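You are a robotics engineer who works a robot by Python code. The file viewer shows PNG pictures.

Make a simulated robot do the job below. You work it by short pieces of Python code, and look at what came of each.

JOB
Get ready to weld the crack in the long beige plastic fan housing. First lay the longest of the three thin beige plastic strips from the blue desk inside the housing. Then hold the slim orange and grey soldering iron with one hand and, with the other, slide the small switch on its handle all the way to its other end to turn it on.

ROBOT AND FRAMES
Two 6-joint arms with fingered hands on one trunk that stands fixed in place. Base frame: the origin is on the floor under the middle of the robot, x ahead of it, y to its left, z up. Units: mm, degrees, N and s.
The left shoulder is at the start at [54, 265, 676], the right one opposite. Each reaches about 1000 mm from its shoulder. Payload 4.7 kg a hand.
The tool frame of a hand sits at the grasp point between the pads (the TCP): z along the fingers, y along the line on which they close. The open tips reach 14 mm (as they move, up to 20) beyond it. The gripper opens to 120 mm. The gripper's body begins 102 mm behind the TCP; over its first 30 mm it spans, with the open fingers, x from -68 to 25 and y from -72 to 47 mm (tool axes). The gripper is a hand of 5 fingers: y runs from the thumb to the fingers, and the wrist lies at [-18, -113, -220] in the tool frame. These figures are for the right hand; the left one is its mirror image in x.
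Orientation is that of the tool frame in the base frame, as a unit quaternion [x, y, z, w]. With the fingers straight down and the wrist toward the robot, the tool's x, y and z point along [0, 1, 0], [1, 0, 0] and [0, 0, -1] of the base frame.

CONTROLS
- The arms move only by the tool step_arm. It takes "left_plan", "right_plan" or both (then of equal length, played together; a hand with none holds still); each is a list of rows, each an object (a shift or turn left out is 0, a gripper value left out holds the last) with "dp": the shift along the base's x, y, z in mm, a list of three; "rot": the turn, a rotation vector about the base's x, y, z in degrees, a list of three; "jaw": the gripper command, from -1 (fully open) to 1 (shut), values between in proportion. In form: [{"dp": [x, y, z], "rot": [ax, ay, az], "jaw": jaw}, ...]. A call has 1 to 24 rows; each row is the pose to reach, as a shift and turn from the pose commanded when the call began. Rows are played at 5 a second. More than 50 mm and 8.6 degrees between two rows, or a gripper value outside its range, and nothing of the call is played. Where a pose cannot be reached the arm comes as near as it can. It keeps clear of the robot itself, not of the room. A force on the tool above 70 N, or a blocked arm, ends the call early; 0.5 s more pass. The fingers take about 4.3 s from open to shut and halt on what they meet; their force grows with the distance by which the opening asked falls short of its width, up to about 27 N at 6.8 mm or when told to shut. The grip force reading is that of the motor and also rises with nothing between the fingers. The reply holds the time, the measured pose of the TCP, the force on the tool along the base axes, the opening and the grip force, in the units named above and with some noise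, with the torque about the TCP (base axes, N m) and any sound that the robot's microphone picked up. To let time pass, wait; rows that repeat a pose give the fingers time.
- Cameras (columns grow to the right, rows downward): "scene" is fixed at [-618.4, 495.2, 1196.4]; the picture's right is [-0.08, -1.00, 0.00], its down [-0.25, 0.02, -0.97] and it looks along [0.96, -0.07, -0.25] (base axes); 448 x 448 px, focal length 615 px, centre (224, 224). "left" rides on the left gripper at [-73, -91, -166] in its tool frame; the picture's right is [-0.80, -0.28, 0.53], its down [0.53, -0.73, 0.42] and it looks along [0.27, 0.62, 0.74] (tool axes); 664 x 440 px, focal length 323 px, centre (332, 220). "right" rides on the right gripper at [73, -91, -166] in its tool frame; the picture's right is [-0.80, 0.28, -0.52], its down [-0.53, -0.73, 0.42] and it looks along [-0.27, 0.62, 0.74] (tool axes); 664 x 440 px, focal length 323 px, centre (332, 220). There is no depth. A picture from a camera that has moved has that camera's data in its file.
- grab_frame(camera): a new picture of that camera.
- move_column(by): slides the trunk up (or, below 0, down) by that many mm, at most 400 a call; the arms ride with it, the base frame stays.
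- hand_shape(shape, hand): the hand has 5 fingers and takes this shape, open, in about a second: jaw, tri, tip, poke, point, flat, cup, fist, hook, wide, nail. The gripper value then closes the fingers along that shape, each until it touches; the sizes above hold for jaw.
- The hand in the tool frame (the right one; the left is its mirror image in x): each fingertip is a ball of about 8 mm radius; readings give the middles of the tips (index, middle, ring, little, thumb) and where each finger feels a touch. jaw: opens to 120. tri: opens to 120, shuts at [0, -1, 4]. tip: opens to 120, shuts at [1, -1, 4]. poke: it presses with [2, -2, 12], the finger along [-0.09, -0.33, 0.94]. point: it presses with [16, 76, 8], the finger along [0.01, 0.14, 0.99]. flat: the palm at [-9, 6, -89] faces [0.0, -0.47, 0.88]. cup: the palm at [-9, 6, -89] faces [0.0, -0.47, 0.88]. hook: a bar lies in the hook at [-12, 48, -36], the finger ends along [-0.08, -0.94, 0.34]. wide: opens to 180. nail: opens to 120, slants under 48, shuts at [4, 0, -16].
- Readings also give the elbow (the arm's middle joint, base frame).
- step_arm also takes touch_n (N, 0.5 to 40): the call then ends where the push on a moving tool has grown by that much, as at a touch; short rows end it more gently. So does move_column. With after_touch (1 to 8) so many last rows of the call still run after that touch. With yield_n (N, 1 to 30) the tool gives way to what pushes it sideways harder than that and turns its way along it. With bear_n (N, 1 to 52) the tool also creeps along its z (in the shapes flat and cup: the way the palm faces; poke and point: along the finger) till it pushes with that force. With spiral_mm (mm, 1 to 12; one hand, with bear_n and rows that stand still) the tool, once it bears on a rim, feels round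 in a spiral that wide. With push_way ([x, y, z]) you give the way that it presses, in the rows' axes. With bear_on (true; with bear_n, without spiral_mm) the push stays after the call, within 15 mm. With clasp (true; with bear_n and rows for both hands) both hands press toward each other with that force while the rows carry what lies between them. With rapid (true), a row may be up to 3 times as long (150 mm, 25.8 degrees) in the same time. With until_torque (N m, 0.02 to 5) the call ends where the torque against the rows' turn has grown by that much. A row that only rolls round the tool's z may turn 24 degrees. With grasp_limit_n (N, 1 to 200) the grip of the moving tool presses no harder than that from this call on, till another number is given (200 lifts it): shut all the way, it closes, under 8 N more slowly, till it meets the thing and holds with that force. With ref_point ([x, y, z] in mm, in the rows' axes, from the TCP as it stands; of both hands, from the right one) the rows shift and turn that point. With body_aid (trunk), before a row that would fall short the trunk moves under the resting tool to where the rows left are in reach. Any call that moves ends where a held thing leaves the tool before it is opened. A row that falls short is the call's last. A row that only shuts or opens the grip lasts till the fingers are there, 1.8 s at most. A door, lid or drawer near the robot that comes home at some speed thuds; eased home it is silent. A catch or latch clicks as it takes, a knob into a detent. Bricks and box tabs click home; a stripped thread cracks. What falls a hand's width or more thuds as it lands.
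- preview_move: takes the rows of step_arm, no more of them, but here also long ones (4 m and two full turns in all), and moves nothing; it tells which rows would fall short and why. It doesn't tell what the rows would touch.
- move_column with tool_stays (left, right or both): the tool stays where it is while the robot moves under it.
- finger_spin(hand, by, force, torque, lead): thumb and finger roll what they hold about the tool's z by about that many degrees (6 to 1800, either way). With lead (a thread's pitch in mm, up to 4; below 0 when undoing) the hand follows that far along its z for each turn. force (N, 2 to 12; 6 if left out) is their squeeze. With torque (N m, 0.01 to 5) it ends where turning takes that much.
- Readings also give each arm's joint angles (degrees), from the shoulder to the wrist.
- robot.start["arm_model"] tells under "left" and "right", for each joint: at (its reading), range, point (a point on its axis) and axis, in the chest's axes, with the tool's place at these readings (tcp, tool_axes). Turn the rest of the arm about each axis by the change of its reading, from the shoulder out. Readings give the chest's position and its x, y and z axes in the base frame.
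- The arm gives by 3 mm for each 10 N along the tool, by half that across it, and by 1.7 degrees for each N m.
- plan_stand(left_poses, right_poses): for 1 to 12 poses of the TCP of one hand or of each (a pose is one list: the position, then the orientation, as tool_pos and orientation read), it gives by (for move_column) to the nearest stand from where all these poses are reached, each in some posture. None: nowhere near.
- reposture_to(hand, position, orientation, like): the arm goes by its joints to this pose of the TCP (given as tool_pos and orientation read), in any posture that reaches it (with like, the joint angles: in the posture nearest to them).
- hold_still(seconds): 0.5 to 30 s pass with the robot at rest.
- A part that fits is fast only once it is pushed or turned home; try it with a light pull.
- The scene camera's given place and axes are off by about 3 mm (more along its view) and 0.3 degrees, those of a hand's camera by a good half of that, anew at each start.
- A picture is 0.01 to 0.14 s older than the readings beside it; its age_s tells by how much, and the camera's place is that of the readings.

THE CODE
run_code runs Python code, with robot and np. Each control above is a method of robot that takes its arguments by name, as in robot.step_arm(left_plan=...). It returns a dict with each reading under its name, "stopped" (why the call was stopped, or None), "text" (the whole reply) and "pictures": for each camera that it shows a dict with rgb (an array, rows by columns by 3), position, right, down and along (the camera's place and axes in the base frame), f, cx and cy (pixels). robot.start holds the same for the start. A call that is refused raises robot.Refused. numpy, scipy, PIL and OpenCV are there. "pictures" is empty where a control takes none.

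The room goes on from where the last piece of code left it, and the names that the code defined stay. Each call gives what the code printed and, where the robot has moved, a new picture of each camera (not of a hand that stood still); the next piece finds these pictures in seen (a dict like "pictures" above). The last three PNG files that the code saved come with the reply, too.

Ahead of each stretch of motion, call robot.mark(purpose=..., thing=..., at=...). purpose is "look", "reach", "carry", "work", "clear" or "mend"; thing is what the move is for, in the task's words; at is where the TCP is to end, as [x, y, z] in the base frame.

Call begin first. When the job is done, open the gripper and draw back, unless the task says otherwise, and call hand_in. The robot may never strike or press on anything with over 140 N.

Request:
begin()

```text
The code runs in /workdir/runs/start0.
time_s: 0.0
left_tool_pos: [250.9, 234.3, 538.2]
left_orientation: [0.453, 0.348, 0.184, 0.8]
left_ft_force: [1.8, -0.5, -0.1]
left_ft_torque: [0.0, 0.03, -0.03]
left_width: 119.9
left_grasp_force: 0.1
left_shape: jaw
left_fingertips: [[-7.0, 68.1, 4.1], [12.4, 68.4, 4.9], [33.2, 68.9, 0.2], [51.7, 67.1, -22.6], [0.4, -68.7, 2.6]]
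left_joint angles: [-46.1, 4.1, 0.0, 141.3, -11.2, 49.3, 71.6]
left_elbow: [-225.3, 269.1, 347.1]
right_tool_pos: [704.6, 76.0, 910.5]
right_orientation: [0.707, 0.707, -0.002, 0.0]
right_ft_force: [0.1, -0.4, 0.7]
right_ft_torque: [0.0, -0.01, 0.0]
right_width: 119.4
right_grasp_force: 0.1
right_shape: jaw
right_fingertips: [[7.5, 67.9, 3.9], [-12.8, 68.7, 4.4], [-33.1, 68.2, -0.1], [-51.6, 66.1, -21.7], [0.1, -69.1, 3.3]]
right_joint angles: [117.8, 3.0, 0.0, 39.4, 11.8, -115.4, 29.9]
right_elbow: [443.4, -91.5, 881.0]
trunk travel left (down, up): [-146.0, 794.0]
chest position: [2.9, 1.6, 669.9]
chest axes: [[1.0, 0.0, -0.0022], [0.0, 1.0, -0.0013], [0.0022, 0.0013, 1.0]]
at 0 s; pictures: scene, right, left
```

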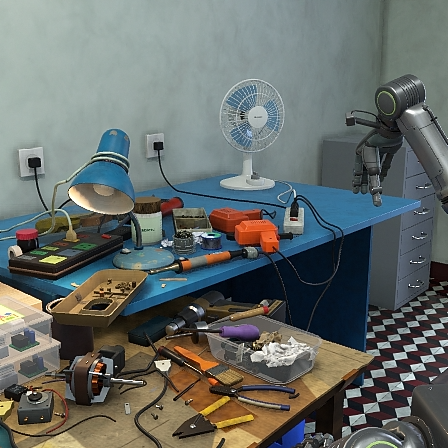

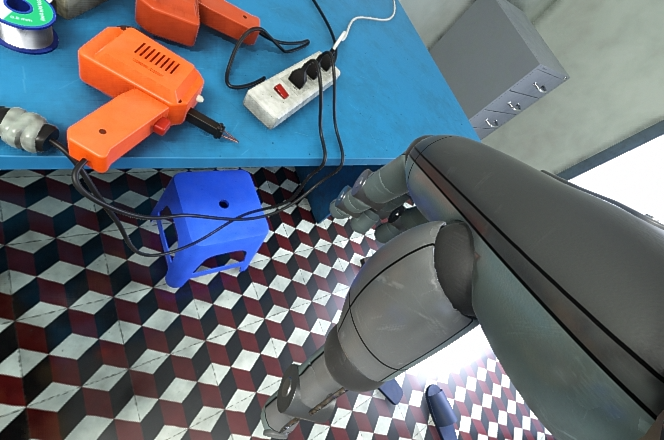

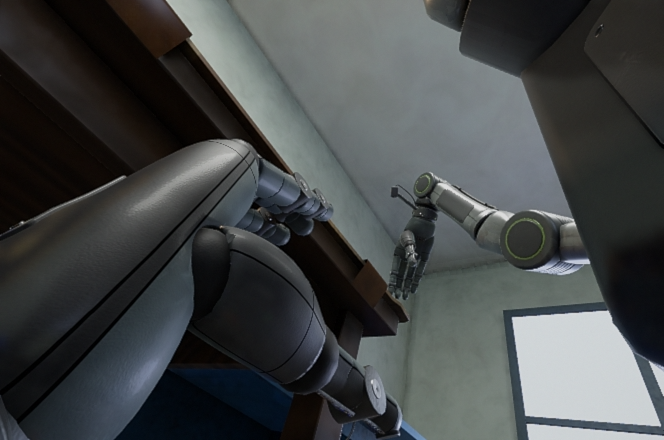

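```python
import numpy as np, cv2
from PIL import Image
st=robot.start
print(st.keys())
for k,v in st['pictures'].items():
    print(k,{a:b for a,b in v.items() if a!='rgb'})
print(st['arm_model'])
sc=st['pictures']['scene']['rgb']
def crop(img,x0,y0,x1,y1,s,name):
    c=img[y0:y1,x0:x1]
    c=cv2.resize(c,None,fx=s,fy=s,interpolation=cv2.INTER_CUBIC)
    Image.fromarray(c).save(name)
crop(sc,0,0,448,448,2.5,'a.png')
crop(sc,30,220,290,350,5,'b.png')
```

```text
dict_keys(['stopped', 'text', 'time_s', 'left_tool_pos', 'left_orientation', 'left_ft_force', 'left_ft_torque', 'left_width', 'left_grasp_force', 'left_shape', 'left_fingertips', 'left_joint angles', 'left_elbow', 'right_tool_pos', 'right_orientation', 'right_ft_force', 'right_ft_torque', 'right_width', 'right_grasp_force', 'right_shape', 'right_fingertips', 'right_joint angles', 'right_elbow', 'trunk travel left (down, up)', 'chest position', 'chest axes', 'pictures', 'arm_model'])
scene {'position': array([-618.4,  495.2, 1196.4]), 'right': array([-0.0751, -0.9972,  0.    ]), 'down': array([-0.2511,  0.0189, -0.9678]), 'along': array([ 0.965 , -0.0727, -0.2518]), 'f': 615.4, 'cx': 224.0, 'cy': 224.0, 'age_s': 0.064}
right {'position': array([ 614.4,  147.8, 1076.7]), 'right': array([ 0.28  , -0.8039,  0.5248]), 'down': array([-0.734 , -0.5315, -0.4227]), 'along': array([ 0.6188, -0.2668, -0.7388]), 'f': 322.9, 'cx': 332.0, 'cy': 220.0, 'age_s': 0.029}
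left {'position': array([ 78.1, 241.5, 430.8]), 'right': array([-0.1814, -0.9495,  0.256 ]), 'down': array([ 0.6598, -0.3105, -0.6843]), 'along': array([0.7292, 0.0448, 0.6828]), 'f': 322.9, 'cx': 332.0, 'cy': 220.0, 'age_s': 0.021}
{'left': {'at': [-46.06, 4.14, 0.0, 141.28, -11.21, 49.25, 71.57], 'range': [[-66.0, 170.0], [-23.0, 147.0], [0.0, 0.0], [2.0, 144.0], [-164.0, 164.0], [-115.0, 115.0], [-172.0, 172.0]], 'point': [[68.6, 190.4, 0.7], [52.5, 264.0, 7.3], [-37.2, 262.0, -84.2], [-223.8, 264.5, -319.8], [-118.1, 284.8, -338.2], [99.4, 317.0, -309.9], [131.7, 307.8, -266.3]], 'axis': [[0.0006, -0.955, -0.2967], [0.6954, 0.2136, -0.6861], [0.0, 0.0, 0.0], [0.1628, -0.9768, -0.1391], [-0.9811, -0.1453, -0.128], [0.1801, -0.9276, -0.3273], [-0.5865, 0.1659, -0.7928]], 'slides': [False, False, False, False, False, False, False], 'tcp': [247.9, 233.0, -129.3], 'tool_axes': [[0.6922, 0.6109, -0.3842], [0.0171, 0.5184, 0.855], [0.7215, -0.5984, 0.3485]]}, 'right': {'at': [117.78, 2.97, 0.0, 39.39, 11.83, -115.37, 29.9], 'range': [[-66.0, 170.0], [-23.0, 147.0], [0.0, 0.0], [2.0, 144.0], [-164.0, 164.0], [-115.0, 115.0], [-172.0, 172.0]], 'point': [[68.6, -192.1, 0.2], [88.2, -258.0, 31.5], [198.0, -210.9, 77.7], [439.0, -92.6, 213.1], [506.4, -44.7, 284.4], [587.4, 54.9, 465.2], [620.6, 55.0, 421.3]], 'axis': [[-0.0006, -0.9557, 0.2943], [0.4678, -0.2604, -0.8446], [0.0, 0.0, 0.0], [0.2164, -0.8928, 0.3951], [0.3654, 0.4494, 0.8152], [0.3974, -0.8672, 0.2999], [0.604, 0.0011, -0.797]], 'slides': [False, False, False, False, False, False, False], 'tcp': [701.5, 73.1, 245.2], 'tool_axes': [[-0.0002, 1.0, 0.0013], [1.0, 0.0002, 0.0027], [0.0027, 0.0013, -1.0]]}}
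at 0 s; pictures: a.png, b.png
```

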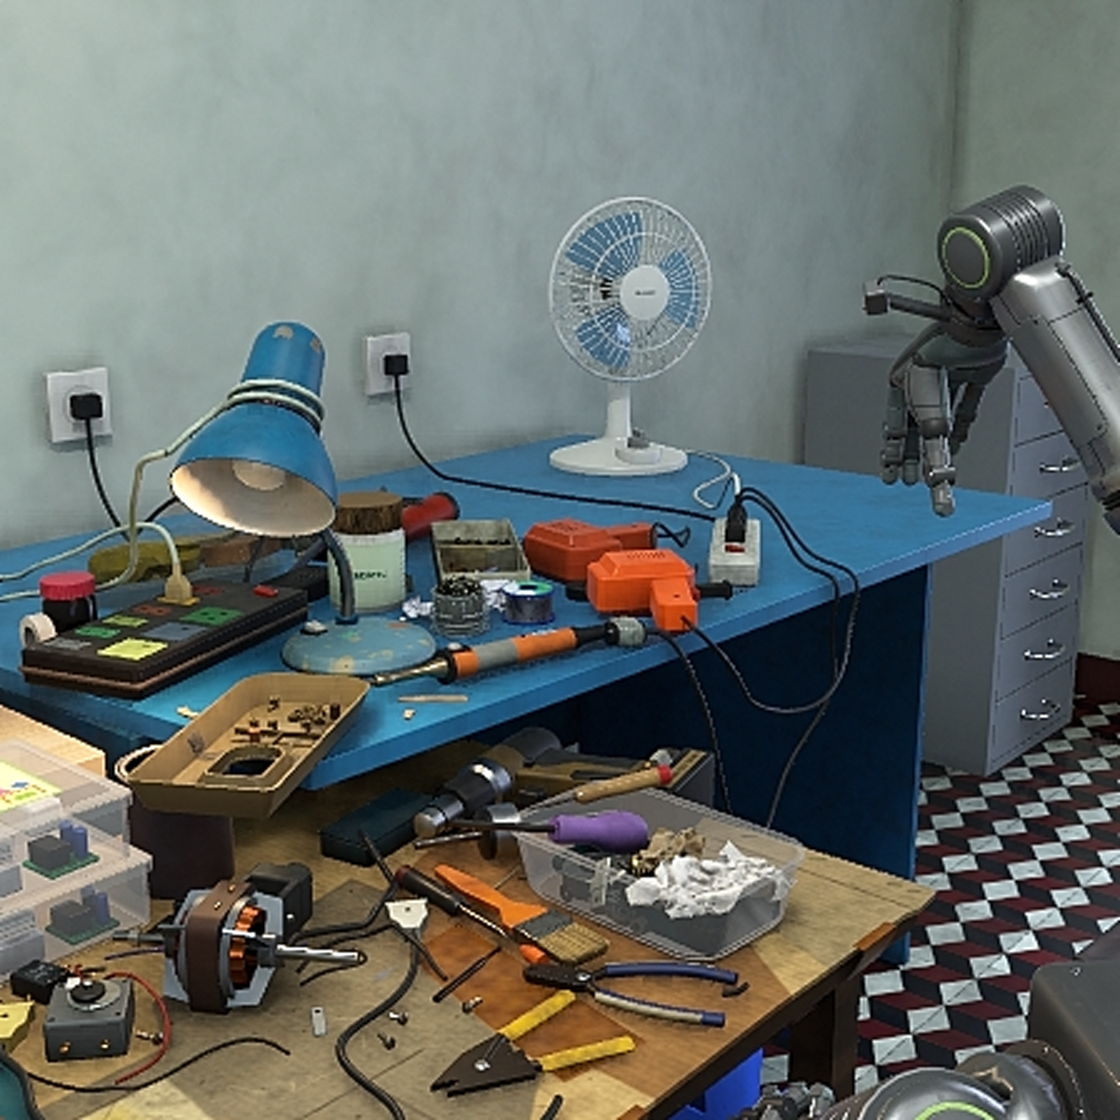

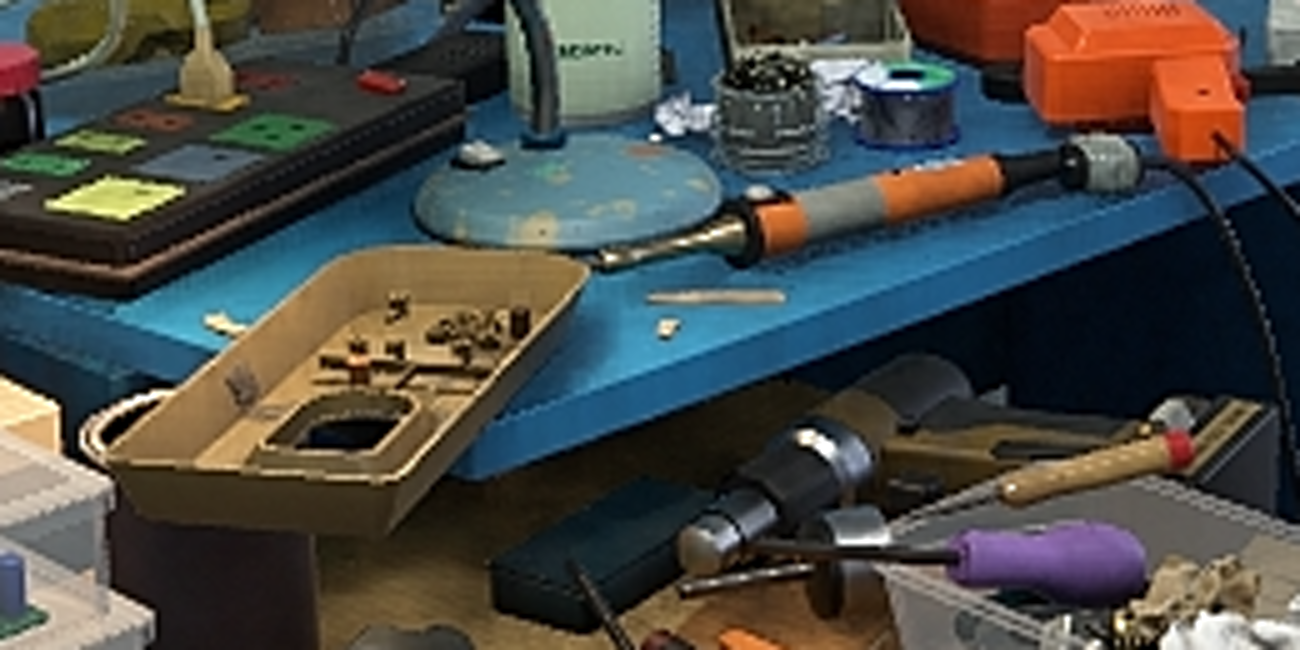

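```python
from scipy.spatial.transform import Rotation as R
np.set_printoptions(precision=1,suppress=True)
def ray(p,u,v):
    d=np.array(p['along'])+np.array(p['right'])*(u-p['cx'])/p['f']+np.array(p['down'])*(v-p['cy'])/p['f']
    return np.array(p['position'],float),d/np.linalg.norm(d)
def onz(p,u,v,z):
    o,d=ray(p,u,v); return o+d*(z-o[2])/d[2]
def proj(p,X):
    d=np.array(X,float)-p['position']; z=d@p['along']
    return np.array([p['cx']+p['f']*(d@p['right'])/z,p['cy']+p['f']*(d@p['down'])/z])
def tri(*obs):
    A=np.zeros((3,3));b=np.zeros(3);rs=[]
    for p,u,v in obs:
        o,d=ray(p,u,v);M=np.eye(3)-np.outer(d,d);A+=M;b+=M@o;rs.append((o,M))
    X=np.linalg.solve(A,b)
    return X,[round(float(np.linalg.norm(M@(X-o))),1) for o,M in rs]
S=st['pictures']['scene'];R0=st['pictures']['right'];L0=st['pictures']['left']
ims=[robot.grab_frame(camera='scene')['pictures']['scene']['rgb'].astype(float) for i in range(8)]
scm=np.mean(ims,0).astype(np.uint8)
def gcrop(img,x0,y0,x1,y1,s,name,step=10):
    c=img[y0:y1,x0:x1]
    c=cv2.resize(c,None,fx=s,fy=s,interpolation=cv2.INTER_CUBIC).copy()
    for x in range((x0//step+1)*step,x1,step):
        X=int((x-x0+0.5)*s); cv2.line(c,(X,0),(X,8),(255,255,0),1); cv2.putText(c,str(x),(X-12,20),0,0.38,(255,255,0),1)
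    for y in range((y0//step+1)*step,y1,step):
        Y=int((y-y0+0.5)*s); cv2.line(c,(0,Y),(8,Y),(255,255,0),1); cv2.putText(c,str(y),(10,Y+4),0,0.38,(255,255,0),1)
    Image.fromarray(c).save(name)
gcrop(scm,180,180,330,280,8,'a.png')
gcrop(R0['rgb'],0,0,350,200,4,'b.png',20)
gcrop(scm,40,230,220,340,7,'c.png')
```

```text
at 0 s; pictures: a.png, b.png, c.png
```

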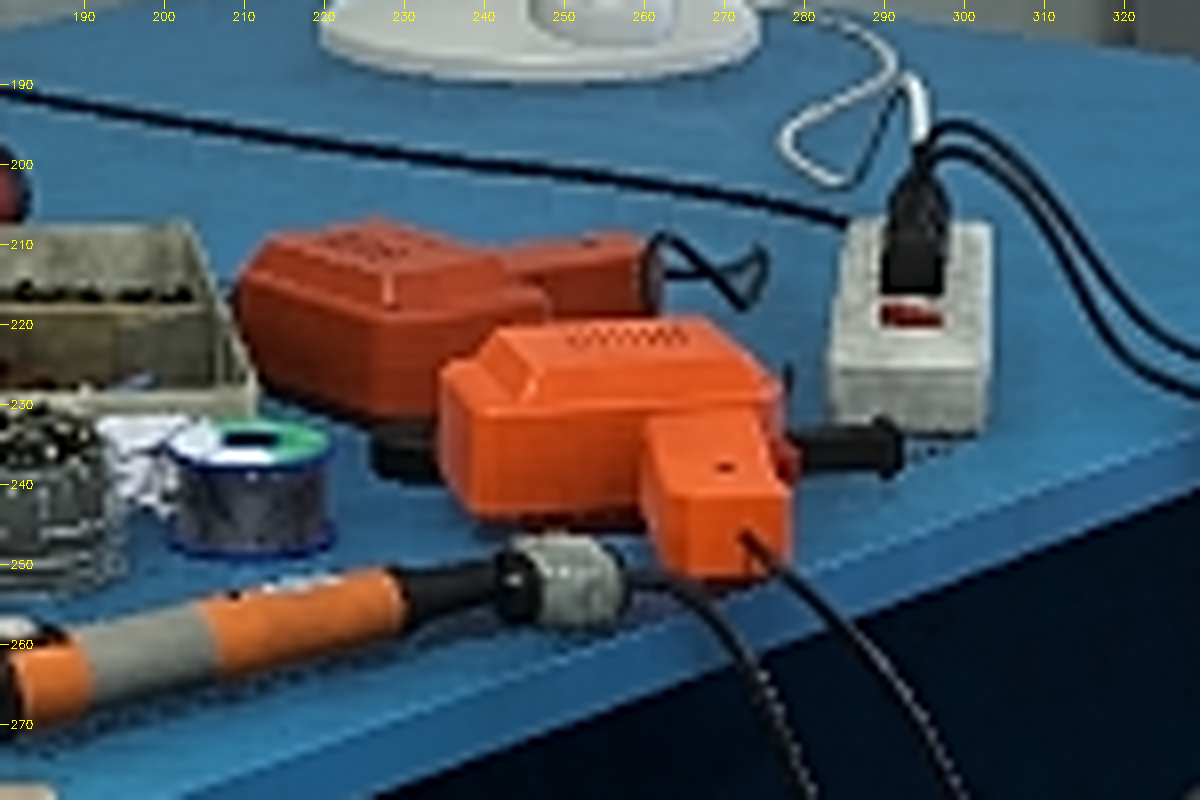

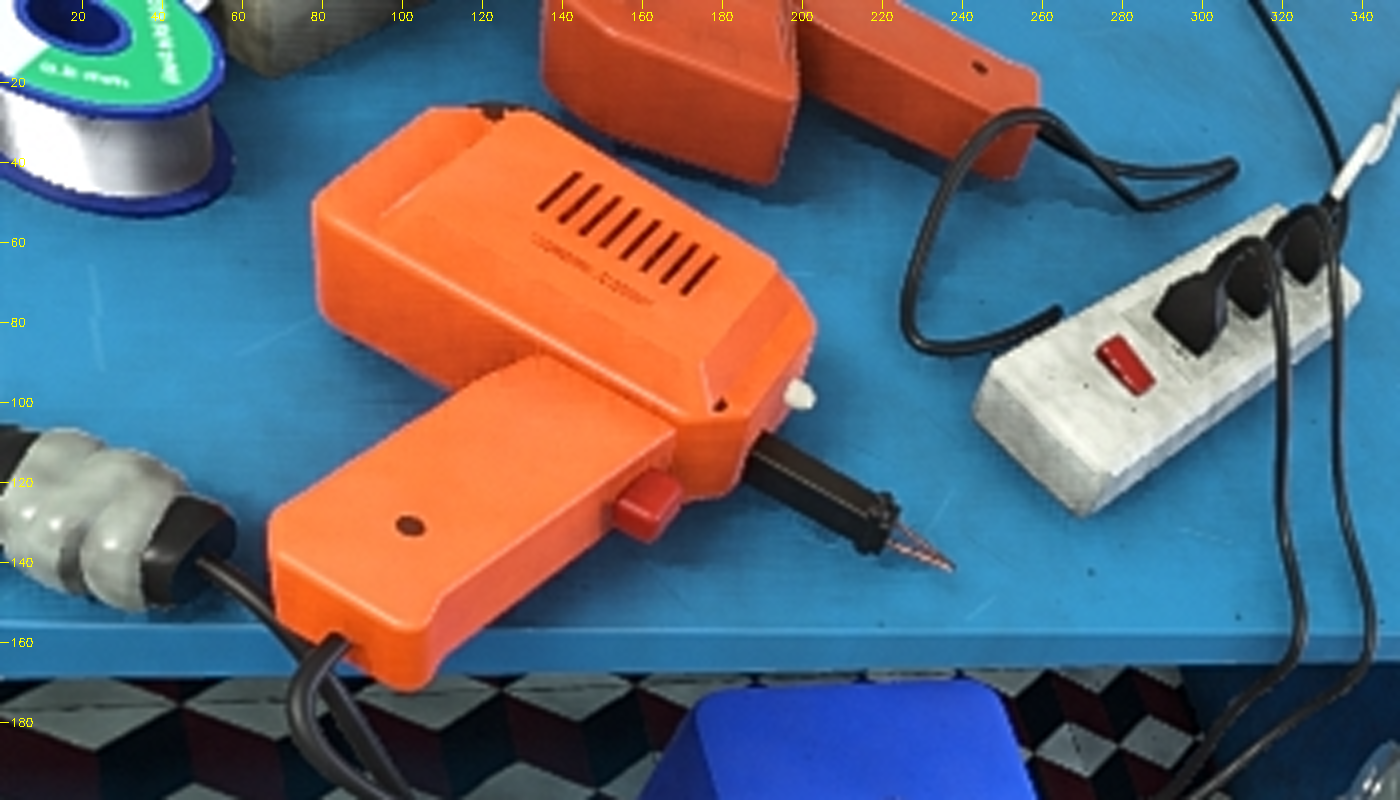

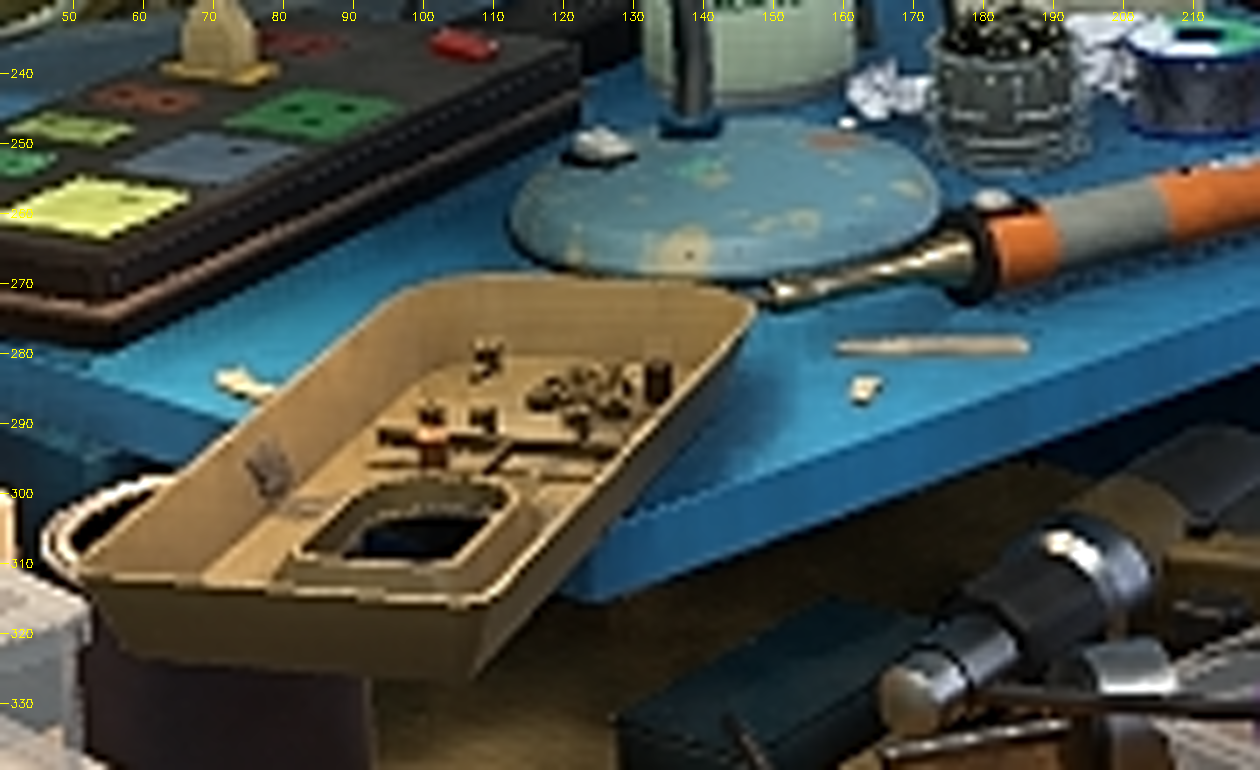

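```python
print('screw',tri((S,270.2,237.8),(R0,102,131)))
print('rocker',tri((S,293.4,218.7),(R0,281,91)))
print('strip corner',tri((S,302.3,233.5),(R0,270,129)))
print('screw2',tri((S,253.4,209.7),(R0,244.5,16.5)))
print('spool',tri((S,211,234.2),(R0,18,5)))
print('iron cord',tri((S,258,251.5),(R0,50,140.5)))
for z in (740,750,760,770):
    print(z,[onz(R0,u,v,z) for u,v in [(10,155),(200,156),(340,158)]],[onz(S,u,v,z) for u,v in [(127,304),(207,278),(300,243.5),(419,202)]])
z=760
for n,(u,v) in dict(s1a=(159,279),s1b=(186.5,279),s2=(163,285),s3a=(71,283.5),s3b=(79,286),corner=(124,306),tip=(148,272),lampbase=(143,260),hous_br=(107,326.5),hous_bl=(58,323)).items():
    print(n,onz(S,u,v,z))
```

```text
screw (array([792.4, 277.4, 791.7]), [0.2, 0.2])
rocker (array([1004.2,  180.9,  784. ]), [0.7, 0.7])
strip corner (array([960.3, 164.6, 753.9]), [0.0, 0.0])
screw2 (array([1082.3,  281.8,  792. ]), [1.5, 1.5])
spool (array([870.8, 415. , 780.9]), [1.3, 1.3])
iron cord (array([772.9, 309.4, 764.3]), [0.2, 0.2])
740 [array([753.8, 331.4, 740. ]), array([866. , 212.5, 740. ]), array([1014.8,   51.3,  740. ])] [array([522.8, 600.3, 740. ]), array([662.5, 436.2, 740. ]), array([913. , 179.7, 740. ]), array([1378.2, -322.9,  740. ])]
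750 [array([749.7, 326. , 750. ]), array([858.5, 210.6, 750. ]), array([1002.9,   54.2,  750. ])] [array([497.8, 598. , 750. ]), array([634.5, 437.5, 750. ]), array([879.4, 186.6, 750. ]), array([1334.4, -305. ,  750. ])]
760 [array([745.5, 320.5, 760. ]), array([851.1, 208.7, 760. ]), array([991.1,  57.1, 760. ])] [array([472.8, 595.7, 760. ]), array([606.4, 438.8, 760. ]), array([845.9, 193.5, 760. ]), array([1290.7, -287.1,  760. ])]
770 [array([741.4, 315. , 770. ]), array([843.6, 206.8, 770. ]), array([979.2,  59.9, 770. ])] [array([447.8, 593.4, 770. ]), array([578.3, 440.1, 770. ]), array([812.3, 200.5, 770. ]), array([1246.9, -269.2,  770. ])]
s1a [607.7 539.5 760. ]
s1b [603.4 482.  760. ]
s2 [570.8 530.4 760. ]
s3a [593.9 718.9 760. ]
s3b [577.7 700.3 760. ]
corner [463.3 600.5 760. ]
tip [654.6 564.4 760. ]
lampbase [740.3 579.6 760. ]
hous_br [372.2 622.  760. ]
hous_bl [393.5 708.7 760. ]
at 0 s; pictures: none, as the robot has not moved
```

```python
gcrop(np.clip((L0['rgb']/255.)**0.5*255,0,255).astype(np.uint8),0,0,664,440,2,'a.png',40)
gcrop(scm,230,320,448,448,6,'b.png')
gcrop(scm,0,110,200,290,6,'c.png')
for z in (580,600,620,640):
    print(z,[onz(S,u,v,z) for u,v in [(374,356),(290,418),(252,447)]],[onz(L0,u,v,z) for u,v in [(409,320),(190,36),(365,260)]])
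```

```text
580 [array([579.6,  77. , 580. ]), array([353.2, 303. , 580. ]), array([272.3, 381.4, 580. ])] [array([327.8, 163.6, 580. ]), array([145.4, 340.8, 580. ]), array([267.5, 219.8, 580. ])]
600 [array([540.7,  90.5, 600. ]), array([321.7, 309.2, 600. ]), array([243.4, 385.1, 600. ])] [array([361.3, 153.1, 600. ]), array([154.4, 354.2, 600. ]), array([292.9, 216.9, 600. ])]
620 [array([501.9, 104.1, 620. ]), array([290.1, 315.4, 620. ]), array([214.5, 388.8, 620. ])] [array([394.8, 142.7, 620. ]), array([163.4, 367.5, 620. ]), array([318.3, 214. , 620. ])]
640 [array([463. , 117.7, 640. ]), array([258.6, 321.7, 640. ]), array([185.6, 392.5, 640. ])] [array([428.2, 132.3, 640. ]), array([172.4, 380.8, 640. ]), array([343.7, 211.1, 640. ])]
at 0 s; pictures: a.png, b.png, c.png
```

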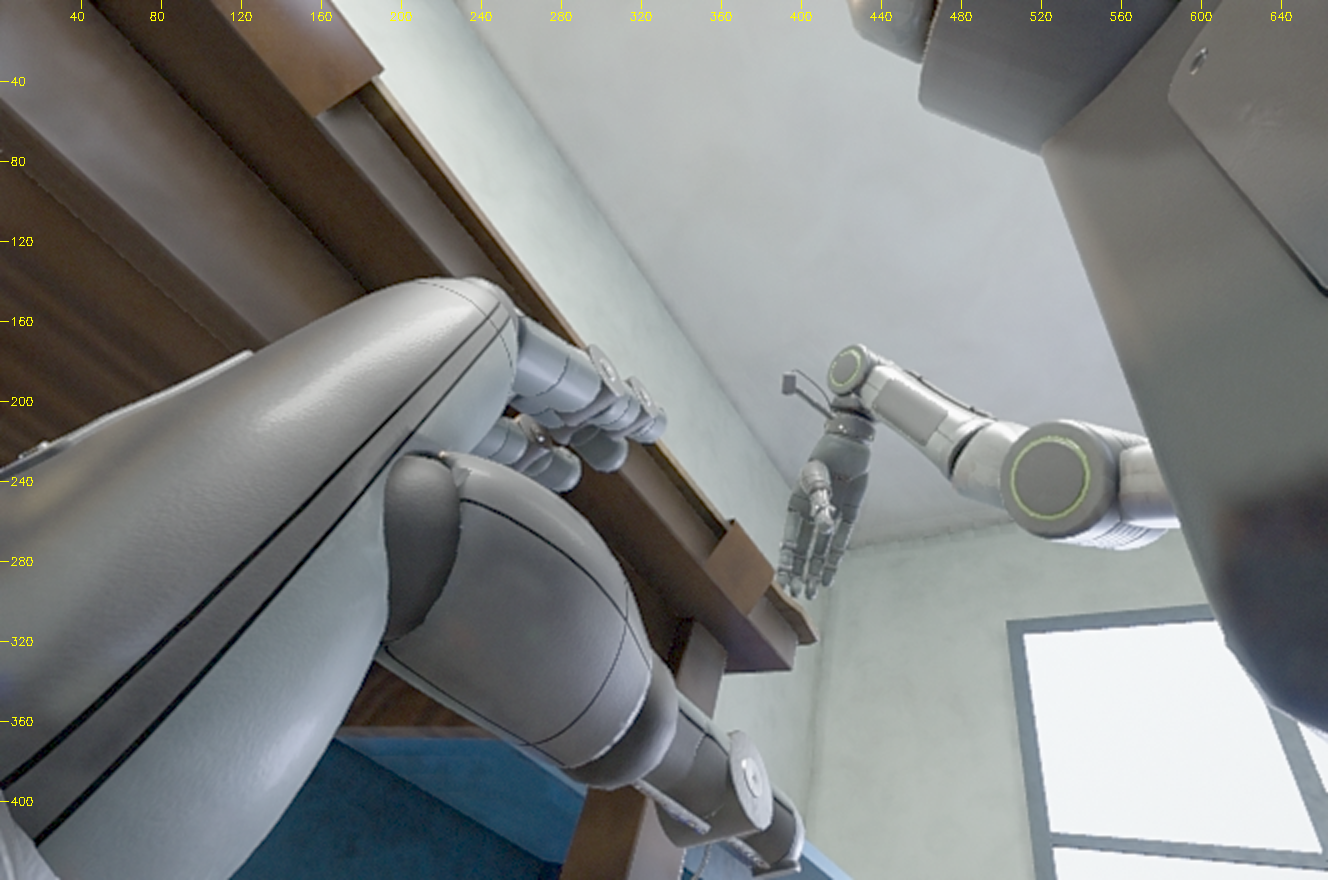

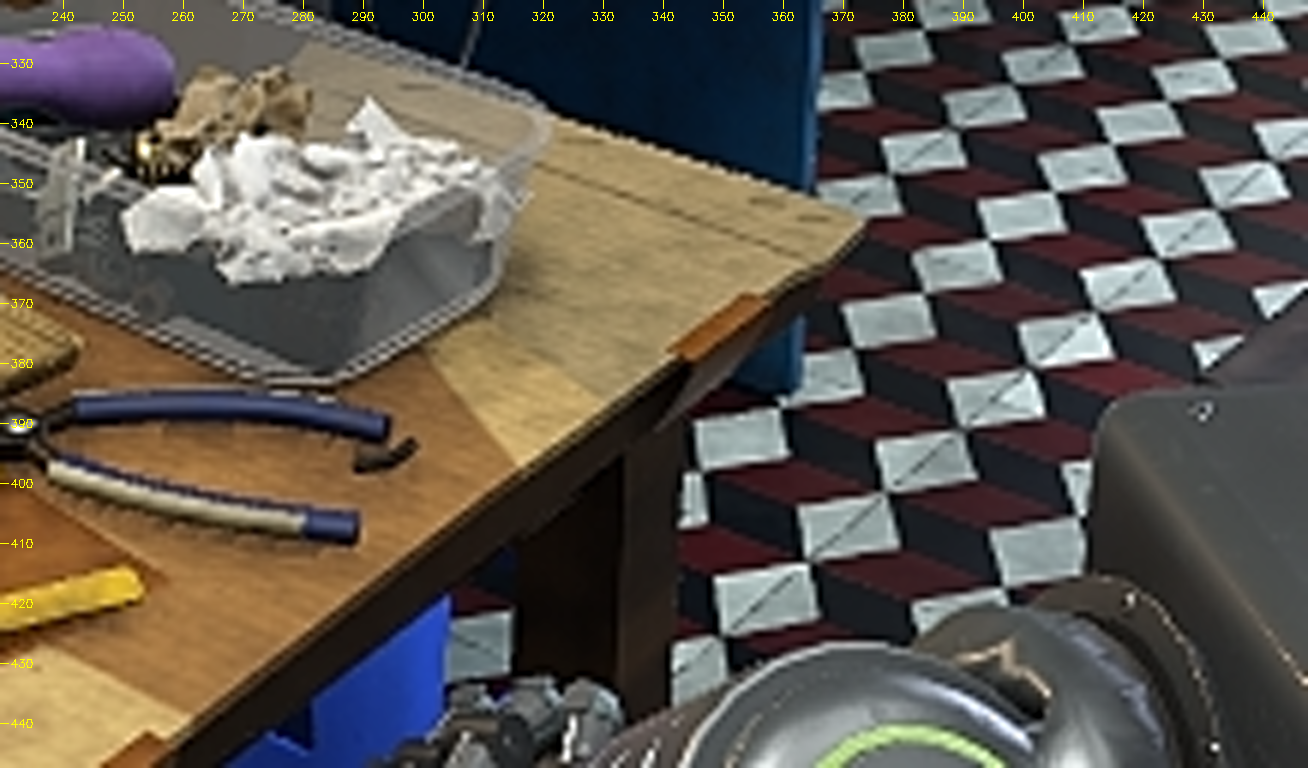

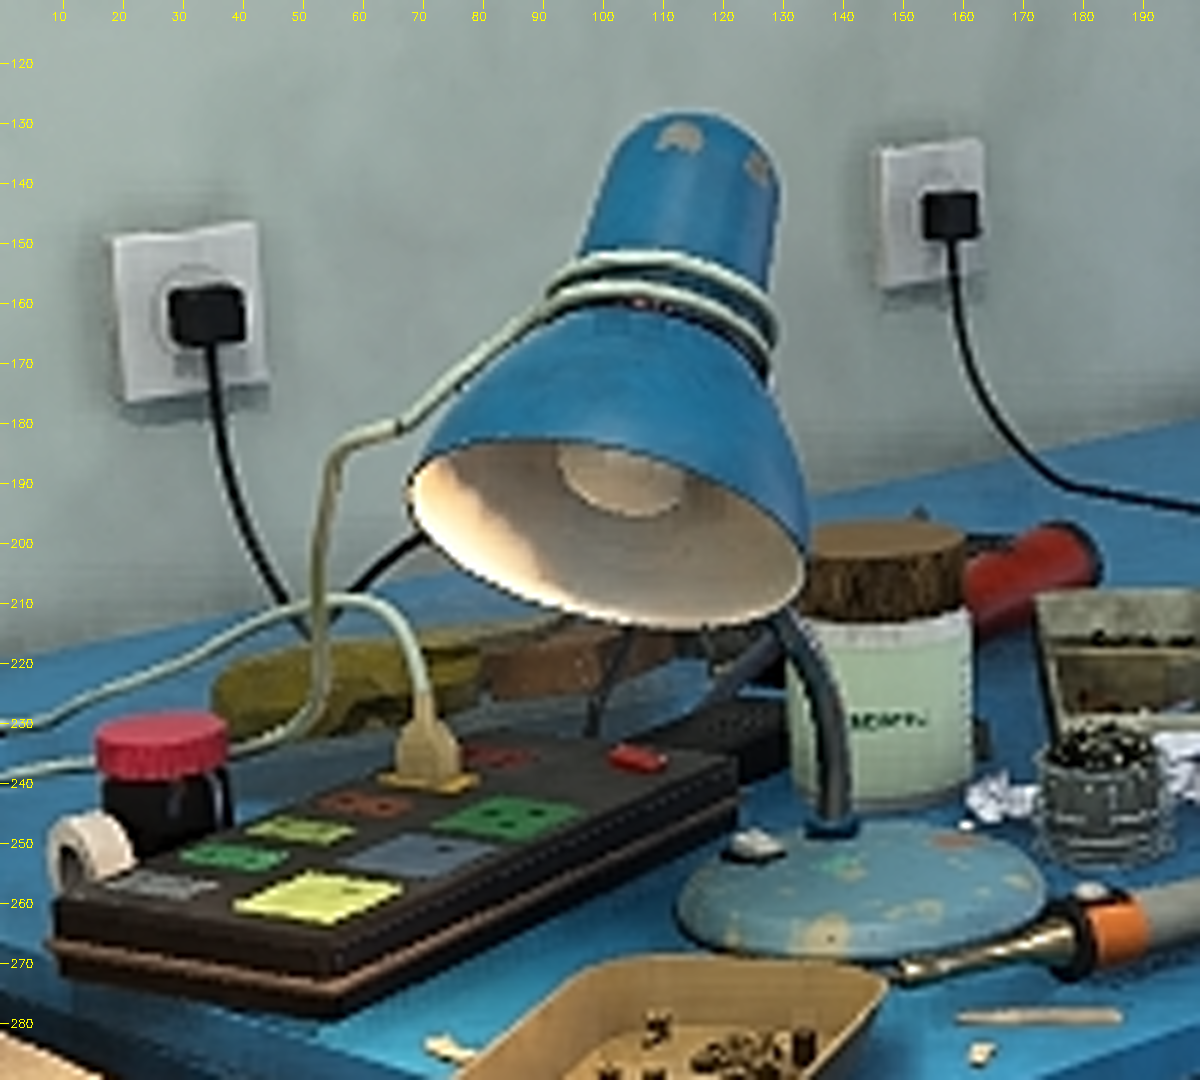

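```python
from scipy.optimize import least_squares
AM=st['arm_model']
last=dict(st)
def fk(hand,q,chest=None):
    m=AM[hand]; 
    if chest is None: chest=np.array(last['chest position'])
    CA=np.array(last['chest axes']).T
    Rm=np.eye(3);t=np.zeros(3);pts=[];axs=[]
    for i in range(7):
        p=np.array(m['point'][i]);a=np.array(m['axis'][i])
        pts.append(CA@(Rm@p+t)+chest);axs.append(CA@Rm@a)
        if np.linalg.norm(a)>0.5:
            Ri=R.from_rotvec(a/np.linalg.norm(a)*np.radians(q[i]-m['at'][i])).as_matrix()
            t=Rm@(p-Ri@p)+t; Rm=Rm@Ri
    P=CA@(Rm@np.array(m['tcp'])+t)+chest
    return P,R.from_matrix(CA@Rm@np.array(m['tool_axes']).T),np.array(pts),np.array(axs)
idx=[0,1,3,4,5,6]
def ik(hand,P,Rt,q0,chest=None):
    rg=np.array(AM[hand]['range'])[idx]
    def f(x):
        q=np.zeros(7);q[idx]=x
        p,r,_,_=fk(hand,q,chest)
        return np.r_[p-P,300*(r*Rt.inv()).as_rotvec()]
    x0=np.clip(np.array(q0,float)[idx],rg[:,0]+.01,rg[:,1]-.01)
    s=least_squares(f,x0,bounds=(rg[:,0],rg[:,1]))
    q=np.zeros(7);q[idx]=s.x
    return q,float(np.linalg.norm(s.fun))
DOWN=R.from_matrix(np.array([[0,1,0],[1,0,0],[0,0,-1.]]).T)
def Rz(a): return R.from_euler('z',a,degrees=True)
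def ori(yaw,pitch=0,roll=0):
    # pitch>0: fingers swing forward (toward tool y); roll>0: fingers swing toward tool +x
    return Rz(yaw)*DOWN*R.from_euler('y',roll,degrees=True)*R.from_euler('x',-pitch,degrees=True)
print(ori(0,20,0).as_matrix().round(2)*10,ori(0,0,20).as_matrix().round(2)*10)
for h in ('left','right'):
    P,r,pts,ax=fk(h,st[h+'_joint angles']);print(P,r.as_quat()*100,pts)
for cz in (970,1070,1170):
    ch=np.array([3,1.6,cz])
    print(cz)
    for nm,h,P,r in [('strip','left',[634,510,755],ori(0)),('place','left',[540,630,770],ori(0)),('iron','right',[730,420,765],ori(22,20,0)),('iron','right',[730,420,765],ori(22,20,20)),('iron','right',[735,410,765],ori(22,35,10))]:
        q,e=ik(h,np.array(P),r,[40,10,0,70,0,-60,0],ch)
        print(nm,q,round(e,1),fk(h,q,ch)[2][[3,5]].ravel())
```

```text
[[ 0.   9.4  3.4]
 [10.   0.   0. ]
 [ 0.   3.4 -9.4]] [[ 0.  10.   0. ]
 [ 9.4  0.   3.4]
 [ 3.4  0.  -9.4]]
[250.2 234.4 540. ] [45.4 34.6 18.5 80. ] [[  71.5  192.   670.2]
 [  55.4  265.6  676.8]
 [ -34.5  263.4  585.5]
 [-221.8  265.3  350.4]
 [-116.1  285.7  331.7]
 [ 101.4  318.1  359.4]
 [ 133.8  308.9  403. ]]
[704.9  74.6 913.9] [70.7 70.7  0.   0. ] [[  71.5 -190.5  670.2]
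 [  91.2 -256.4  701.5]
 [ 201.1 -209.2  747.5]
 [ 442.3  -90.9  882.4]
 [ 509.9  -42.9  953.5]
 [ 591.2   56.8 1134.1]
 [ 624.3   56.8 1090.1]]
970
strip [ 27.5  60.1   0.  106.2  55.4 -88.6  21.5] 0.0 [255.1 622.2 808.1 520.6 528.  975.3]
place [ -0.8  93.7   0.  104.   83.1 -52.6  17.3] 0.0 [102.3 693.8 997.8 426.6 648.  990.3]
iron [101.7 -23.    0.    2.   12.  -37.7  20.2] 102.6 [ 406.3   34.  1008.   655.2  244.4  974.4]
iron [ 98.4 -23.    0.    2.   22.3 -31.2  24.2] 70.2 [411.7  28.3 989.3 661.9 234.4 942. ]
iron [ 96.  -23.    0.    2.    8.9 -20.   24.8] 111.5 [414.8  24.1 975.9 665.4 227.2 918.7]
1070
strip [ 20.   52.6   0.  103.8  47.4 -81.5  16.7] 0.0 [228.9 597.  843.2 520.6 528.  975.3]
place [ -0.7  78.7   0.  102.7  69.9 -55.8  14.9] 0.0 [101.3 686.4 986.2 426.6 648.  990.3]
iron [ 90.9 -23.    0.    2.   13.7 -28.4  12.2] 127.1 [ 419.6   14.9 1046.1  669.7  211.3  967.3]
iron [ 87.6 -23.    0.    2.   28.8 -22.8  10.8] 90.5 [ 421.2    9.  1027.   669.9  201.2  934.5]
iron [ 83.9 -23.    0.    2.   24.9  -8.4   1.4] 124.7 [ 421.6    2.4 1005.9  667.8  190.   898.4]
1170
strip [ 15.   44.5   0.   97.6  40.4 -73.1  10.1] 0.0 [206.8 560.5 887.  520.6 528.  975.3]
place [ -0.9  65.3   0.   97.4  60.6 -55.5   7.9] 0.0 [ 99.1 655.5 991.1 426.6 648.  990.3]
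iron [ 79.2 -23.    0.    2.9  16.8 -18.4   1.7] 144.9 [ 420.    -6.1 1078.2  662.6  177.1  956.1]
iron [ 76.1 -23.    0.    3.4  39.9 -15.3  -7.9] 106.8 [ 417.7  -11.6 1060.4  657.4  168.7  928.6]
iron [  72.5  -23.     0.     2.   130.1   -5.3 -111.3] 131.9 [ 413.8  -18.  1039.7  645.7  155.4  886.5]
at 0 s; pictures: none, as the robot has not moved
```

```python
import itertools
def hand_pts(hand):
    sx=1 if hand=='right' else -1
    pts=[[sx*x,y,z] for x in (-68,28) for y in (-79,86) for z in (-154,13)]
    pts+=[[sx*(73+a),-91+b,-166+c] for a in (-18,18) for b in (-18,18) for c in (-18,18)]
    return np.array(pts,float)
def pose(hand): return np.array(last[hand+'_tool_pos']),R.from_quat(last[hand+'_orientation'])
P,r=pose('left')
for dp,yaw in [((0,0,0),0),((-15,-75,0),0),((-15,-75,0),-12),((-20,-70,0),-15),((-10,-85,0),-12)]:
    P2=P+dp;r2=Rz(yaw)*r
    q,e=ik('left',P2,r2,last['left_joint angles'])
    W=r2.apply(hand_pts('left'))+P2
    print(dp,yaw,q,round(e,1),(W[:,0]+W[:,1]).max().round(),W[8:].mean(0),fk('left',q)[2][5])
    print(robot.preview_move(left_plan=[dict(dp=list(map(float,dp)),rot=[0,0,yaw])])['text'])
qa,_=ik('left',P+[-15,-75,0],Rz(-12)*r,last['left_joint angles'])
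ch=np.array([3,1.6,1070])
qb,e=ik('left',np.array([420,550,1000]),ori(35),[20,50,0,104,47,-81,17],ch);print(qb,e)
for t in np.linspace(0,1,11):
    p,rr,pts,_=fk('left',qa+(qb-qa)*t,ch);W=rr.apply(hand_pts('left'))+p
    print(p,W[:,2].min().round(),pts[3],pts[5])
print(ik('right',*pose('right'),last['right_joint angles'],ch))
```

```text
(0, 0, 0) 0 [-46.1   3.9   0.  141.1 -11.4  49.4  71.8] 0.0 622.0 [ 78.5 241.3 431.4] [101.5 317.5 358. ]
every row is in reach
left fingertips at the last pose, as now bent (base frame): [[249.0, 263.0, 601.0], [264.0, 274.0, 593.0], [274.0, 290.0, 585.0], [270.0, 313.0, 568.0], [251.0, 196.0, 481.0]]
(-15, -75, 0) 0 [-53.4 -20.2   0.  141.6 -35.3  63.3  91.7] 0.0 532.0 [ 63.5 166.3 431.4] [ 86.5 242.5 358. ]
left hand would fall short: row 1 (row 1: the arm would meet the robot's body; short by 43.0 mm and 0.0 degrees; the last pose is in reach with the trunk moved by 350.0 mm; with body_aid the robot looks for a place from which the rows are in reach)
left fingertips at the last pose, as now bent (base frame): [[234.0, 188.0, 601.0], [249.0, 199.0, 593.0], [259.0, 215.0, 585.0], [255.0, 238.0, 568.0], [236.0, 121.0, 481.0]]
(-15, -75, 0) -12 [-47.2 -10.3   0.  141.6 -33.7  59.5  97.6] 0.0 558.0 [ 68.8 202.  431.4] [107.  271.7 358. ]
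left hand would fall short: row 1 (row 1: the arm would meet the robot's body; short by 19.0 mm and 3.0 degrees; the last pose is in reach with the trunk moved by 200.0 mm; with body_aid the robot looks for a place from which the rows are in reach)
left fingertips at the last pose, as now bent (base frame): [[240.0, 187.0, 601.0], [257.0, 195.0, 593.0], [270.0, 209.0, 585.0], [271.0, 232.0, 568.0], [228.0, 122.0, 481.0]]
(-20, -70, 0) -15 [-46.3  -6.6   0.  141.5 -31.5  58.8  97.9] 0.0 569.0 [ 66.2 215.7 431.4] [108.1 283.3 358. ]
every row is in reach
left fingertips at the last pose, as now bent (base frame): [[237.0, 192.0, 601.0], [254.0, 199.0, 593.0], [268.0, 212.0, 585.0], [270.0, 235.0, 568.0], [221.0, 127.0, 481.0]]
(-10, -85, 0) -12 [-47.  -13.4   0.  141.4 -36.9  60.9  99.9] 0.0 553.0 [ 73.8 192.  431.4] [112.  261.7 358. ]
left hand would fall short: row 1 (row 1: the arm would meet the robot's body; short by 34.0 mm and 5.0 degrees; the last pose is in reach with the trunk moved by 250.0 mm; with body_aid the robot looks for a place from which the rows are in reach)
left fingertips at the last pose, as now bent (base frame): [[245.0, 177.0, 601.0], [262.0, 185.0, 593.0], [275.0, 199.0, 585.0], [276.0, 222.0, 568.0], [233.0, 112.0, 481.0]]
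[ 15.  110.    0.  132.1  78.8 -86.2  81.2] 43.834636794884545
[236.  159.3 938.3] 791.0 [-200.9  160.5  750.5] [107.1 271.7 758.1]
[274.9 207.3 934.8] 783.0 [-188.6  255.6  725. ] [132.7 309.6 758.7]
[327.2 244.4 925.6] 780.0 [-157.7  351.2  714.6] [165.5 348.7 768.4]
[385.3 270.  912. ] 784.0 [-112.4  442.2  722.9] [203.5 386.6 789.1]
[440.9 288.2 895.6] 797.0 [-58.8 523.9 751.7] [244.2 421.  822.1]
[486.9 306.7 879.1] 784.0 [ -3.2 592.3 800.9] [284.1 449.8 867.6]
[518.5 333.5 867.8] 782.0 [ 47.6 644.5 868.6] [319.8 471.3 924.9]
[532.7 373.1 868.8] 799.0 [ 87.5 678.4 950.7] [347.9 484.  992.3]
[527.1 424.4 889.1] 840.0 [ 111.8  693.  1041.9] [ 365.3  487.1 1066.9]
[499.1 480.2 933.1] 907.0 [ 117.4  688.6 1135.5] [ 369.9  480.2 1145.3]
[446.6 529.  999.9] 983.0 [ 103.2  666.3 1224.6] [ 360.3  463.3 1223.4]
(array([  62.7,  -20.4,    0. ,   86.6,  -22.2, -110.7,   18. ]), 1.479643754970175e-13)
at 0 s; pictures: scene
```

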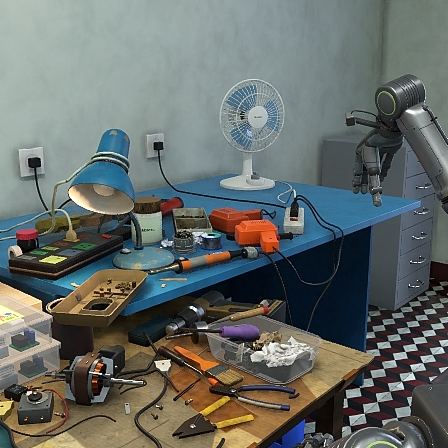

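```python
def hand_pts(hand):
    sx=1 if hand=='right' else -1
    pts=[[-62,86,-45],[-60,76,-15],[-42,80,8],[18,80,12],[20,86,-30],[28,49,-70],[-68,49,-80],[-68,-10,-120],[-50,-62,-154],[15,-62,-154],[10,-79,10],[-10,-79,10]]
    pts+=[[(73+a),-91+b,-166+c] for a in (-18,18) for b in (-18,18) for c in (-18,18)]
    return np.array(pts,float)*[sx,1,1]
Wr=fk('left',last['left_joint angles'])[2][5]
for sh,yaw,lean in [((5,-30,0),-15,8),((5,-25,0),-12,10),((5,-20,0),-15,12)]:
    Q=R.from_rotvec(np.radians(lean)*np.array([1,-1,0])/2**.5)*Rz(yaw)
    P2=Wr+sh+Q.apply(P-Wr);r2=Q*r
    q,e=ik('left',P2,r2,last['left_joint angles'])
    W=r2.apply(hand_pts('left'))+P2
    print(P2-P,Q.as_rotvec(degrees=True),q,round(e,1),(W[:,0]+W[:,1]).max().round(),W[12:].mean(0))
    print(robot.preview_move(left_plan=[dict(dp=(P2-P).tolist(),rot=Q.as_rotvec(degrees=True).tolist())])['text'])
CAMT={'left':([-73,-91,-166],[-0.80,-0.28,0.53],[0.53,-0.73,0.42],[0.27,0.62,0.74]),'right':([73,-91,-166],[-0.80,0.28,-0.52],[-0.53,-0.73,0.42],[-0.27,0.62,0.74])}
def camat(hand,P,r):
    c=CAMT[hand];return dict(position=P+r.apply(c[0]),right=r.apply(c[1]),down=r.apply(c[2]),along=r.apply(c[3]),f=322.9,cx=332,cy=220)
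poly=np.array([(0,232),(125,175),(215,138),(250,140),(300,172),(336,212),(300,245),(325,320),(405,405),(402,440),(0,440)],np.int32)
def vis(c,X):
    u,v=proj(c,X)
    return min(-cv2.pointPolygonTest(poly,(float(u),float(v)),True),u,v,664-u,440-v)
T=dict(s3=[610,712,750],s1=[634,510,750],sw=[697,495,780],h=[530,630,755],rear=[750,380,765],lamp=[690,590,930])
res=[]
for x,y,z,yaw,pi,ro in itertools.product((420,460,500,540),(460,500,540,580),(880,920,960),(10,20,30,40,50),(-10,0,10,20),(-15,0,15)):
    p=np.array([x,y,z]);rr=ori(yaw,pi,ro);c=camat('left',p,rr)
    if vis(c,T['s3'])<18: continue
    m=min(vis(c,X) for X in T.values())
    if m<15: continue
    d=c['position']-T['s3'];el=np.degrees(np.arcsin(d[2]/np.linalg.norm(d)))
    if el<45: continue
    W=rr.apply(hand_pts('left'))+p
    if np.linalg.norm(W[:,:2]-[650,660],axis=1).min()<140: continue
    res.append((np.degrees((rr*ori(0).inv()).magnitude())-el*1.5,x,y,z,yaw,pi,ro,round(el),round(m)))
res.sort()
for t in res[:15]:
    q,e=ik('left',np.array(t[1:4]),ori(*t[4:7]),[20,30,0,104,47,-81,17],ch);print(t,q,round(e),fk('left',q,ch)[2][3])
```

```text
[-39.4 -83.4  -1.4] [  6.4  -4.9 -15. ] [-46.4  -5.2   0.  141.5 -32.1  64.5  93.1] 0.0 497.0 [ 57.9 213.3 419.9]
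every row is in reach
left fingertips at the last pose, as now bent (base frame): [[211.0, 172.0, 602.0], [229.0, 180.0, 597.0], [243.0, 193.0, 591.0], [247.0, 218.0, 578.0], [207.0, 120.0, 475.0]]
[-37.7 -76.3  -0.8] [  7.8  -6.3 -12. ] [-46.2  -3.7   0.  141.4 -30.   63.8  88.1] 0.0 501.0 [ 60.1 214.8 417. ]
every row is in reach
left fingertips at the last pose, as now bent (base frame): [[210.0, 178.0, 603.0], [227.0, 187.0, 599.0], [241.0, 201.0, 594.0], [244.0, 226.0, 581.0], [212.0, 128.0, 475.0]]
[-48.1 -82.2  -3.4] [  9.5  -7.3 -14.9] [-45.9  -2.1   0.  141.4 -30.6  65.9  89. ] 0.0 489.0 [ 55.1 220.5 413.6]
every row is in reach
left fingertips at the last pose, as now bent (base frame): [[199.0, 170.0, 601.0], [217.0, 178.0, 598.0], [232.0, 192.0, 593.0], [236.0, 217.0, 581.0], [202.0, 124.0, 472.0]]
(np.float64(-42.50985905749233), 420, 580, 960, 30, 0, 0, 48, 21) [  4.9 110.1   0.  128.9  73.5 -77.1  75.8] 62 [ 104.   667.9 1219.3]
(np.float64(-33.73121528576844), 420, 580, 960, 30, 10, -15, 46, 28) [ -1.1 110.    0.  137.7  54.5 -71.1 100.6] 109 [ 104.   669.  1215.8]
(np.float64(-30.10830915587841), 420, 580, 960, 50, -10, -15, 55, 17) [  4.  110.1   0.  121.1  84.3 -74.9  89.2] 77 [ 104.   668.  1219.1]
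(np.float64(-29.75037740425595), 420, 540, 960, 40, 0, 0, 47, 21) [  7.8 110.    0.  136.9  72.3 -83.9  92. ] 30 [ 103.9  667.5 1220.6]
(np.float64(-26.202732666185973), 420, 540, 960, 50, -10, -15, 52, 20) [  6.5 110.1   0.  129.2  82.2 -76.4  98. ] 62 [ 103.9  667.6 1220.2]
(np.float64(-25.105123249177247), 460, 540, 960, 40, 10, -15, 47, 27) [  0.7 110.    0.  140.1  53.3 -74.1 110.7] 45 [ 104.   668.7 1216.7]
(np.float64(-23.224168758107304), 460, 500, 960, 50, -10, 0, 49, 16) [  28.3   84.1    0.   130.1   76.2 -115.    91. ] 7 [ 190.1  681.1 1062.8]
(np.float64(-20.612920725320826), 420, 540, 960, 50, 0, -15, 48, 23) [  5.9 110.    0.  139.6  68.  -81.4 112.2] 57 [ 104.   667.9 1219.5]
at 0 s; pictures: scene
```

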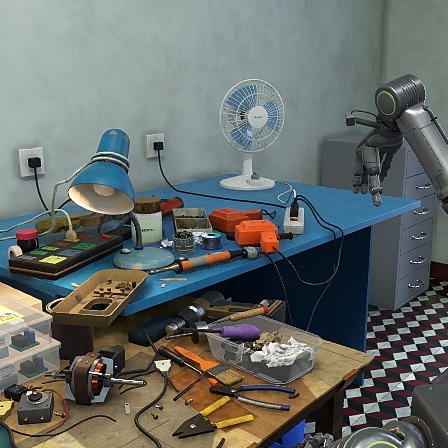

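```python
def upd(res,show=True):
    global last
    for k,v in res.items():
        if k not in('pictures',): last[k]=v
    if show: print(res['text'])
    return res
def ease(n):
    t=np.arange(1,n+1)/n
    return 0.5*t+0.5*(3*t**2-2*t**3)
def rows_to(hand,P2,r2,n=None,jaw=None,step=30,astep=5.5):
    P,r=pose(hand);dp=np.array(P2)-P;rv=(r2*r.inv()).as_rotvec(degrees=True)
    if n is None: n=int(max(1,np.ceil(np.linalg.norm(dp)/step),np.ceil(np.linalg.norm(rv)/astep)))
    out=[]
    for t in ease(n):
        d=dict(dp=(dp*t).tolist(),rot=(rv*t).tolist())
        if jaw is not None:d['jaw']=jaw
        out.append(d)
    return out
q=last['right_joint angles']
for cz in range(670,1100,50):
    q,e=ik('right',*pose('right'),q,np.array([3,1.6,cz]));print(cz,q,round(e,1))
P,r=pose('left');P2=P+[-37.7,-76.3,0];r2=R.from_rotvec([7.8,-6.3,-12],degrees=True)*r
robot.mark(purpose='reach',thing='longest beige plastic strip',at=P2.tolist())
res=upd(robot.step_arm(left_plan=rows_to('left',P2,r2,4)))
```

```text
670 [ 118.     2.8    0.    38.5   11.8 -115.    29.8] 1.8
720 [ 112.7    0.7    0.    43.     9.9 -115.    30.2] 19.6
770 [ 106.4   -1.6    0.    49.2    7.3 -115.    30.3] 33.1
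820 [  98.8   -4.3    0.    57.2    3.5 -115.    29.8] 41.2
870 [  90.4   -7.7    0.    66.4   -1.9 -115.    28.2] 42.4
920 [  81.9  -11.6    0.    75.1   -8.7 -115.    25.5] 35.7
970 [  74.6  -15.2    0.    81.5  -14.7 -115.    22.4] 21.7
1020 [  68.8  -17.8    0.    85.3  -18.6 -115.    20. ] 2.4
1070 [  62.7  -20.4    0.    86.6  -22.2 -110.7   18. ] 0.0
time_s: 2.1
left_tool_pos: [214.0, 156.0, 537.6]
left_orientation: [0.529, 0.243, 0.147, 0.8]
left_ft_force: [-0.1, 0.0, 0.1]
left_ft_torque: [-0.02, 0.01, 0.0]
left_width: 120.0
left_grasp_force: 0.1
left_shape: jaw
left_fingertips: [[-7.0, 68.1, 4.1], [12.4, 68.4, 4.9], [33.2, 68.9, 0.2], [51.7, 67.1, -22.6], [0.4, -68.7, 2.6]]
left_joint angles: [-46.2, -3.8, 0.0, 141.8, -30.2, 63.5, 88.4]
left_elbow: [-209.4, 205.7, 342.5]
right_tool_pos: [704.5, 76.0, 910.5]
right_orientation: [0.707, 0.707, -0.002, 0.0]
right_ft_force: [0.4, -0.3, 0.4]
right_ft_torque: [-0.01, 0.0, 0.01]
right_width: 119.4
right_grasp_force: 0.2
right_shape: jaw
right_fingertips: [[7.5, 67.9, 3.9], [-12.8, 68.7, 4.4], [-33.1, 68.2, -0.1], [-51.6, 66.1, -21.7], [0.1, -69.1, 3.3]]
right_joint angles: [117.9, 2.9, 0.0, 39.2, 11.8, -115.3, 29.9]
right_elbow: [439.4, -93.8, 881.8]
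left joints allow a turn about the tool's z of: [10.0, 0.0]
trunk travel left (down, up): [-146.0, 794.0]
chest position: [3.0, 1.5, 669.9]
chest axes: [[1.0, 0.0, -0.0022], [0.0, 1.0, -0.001], [0.0022, 0.001, 1.0]]
at 2 s; pictures: scene, left
```

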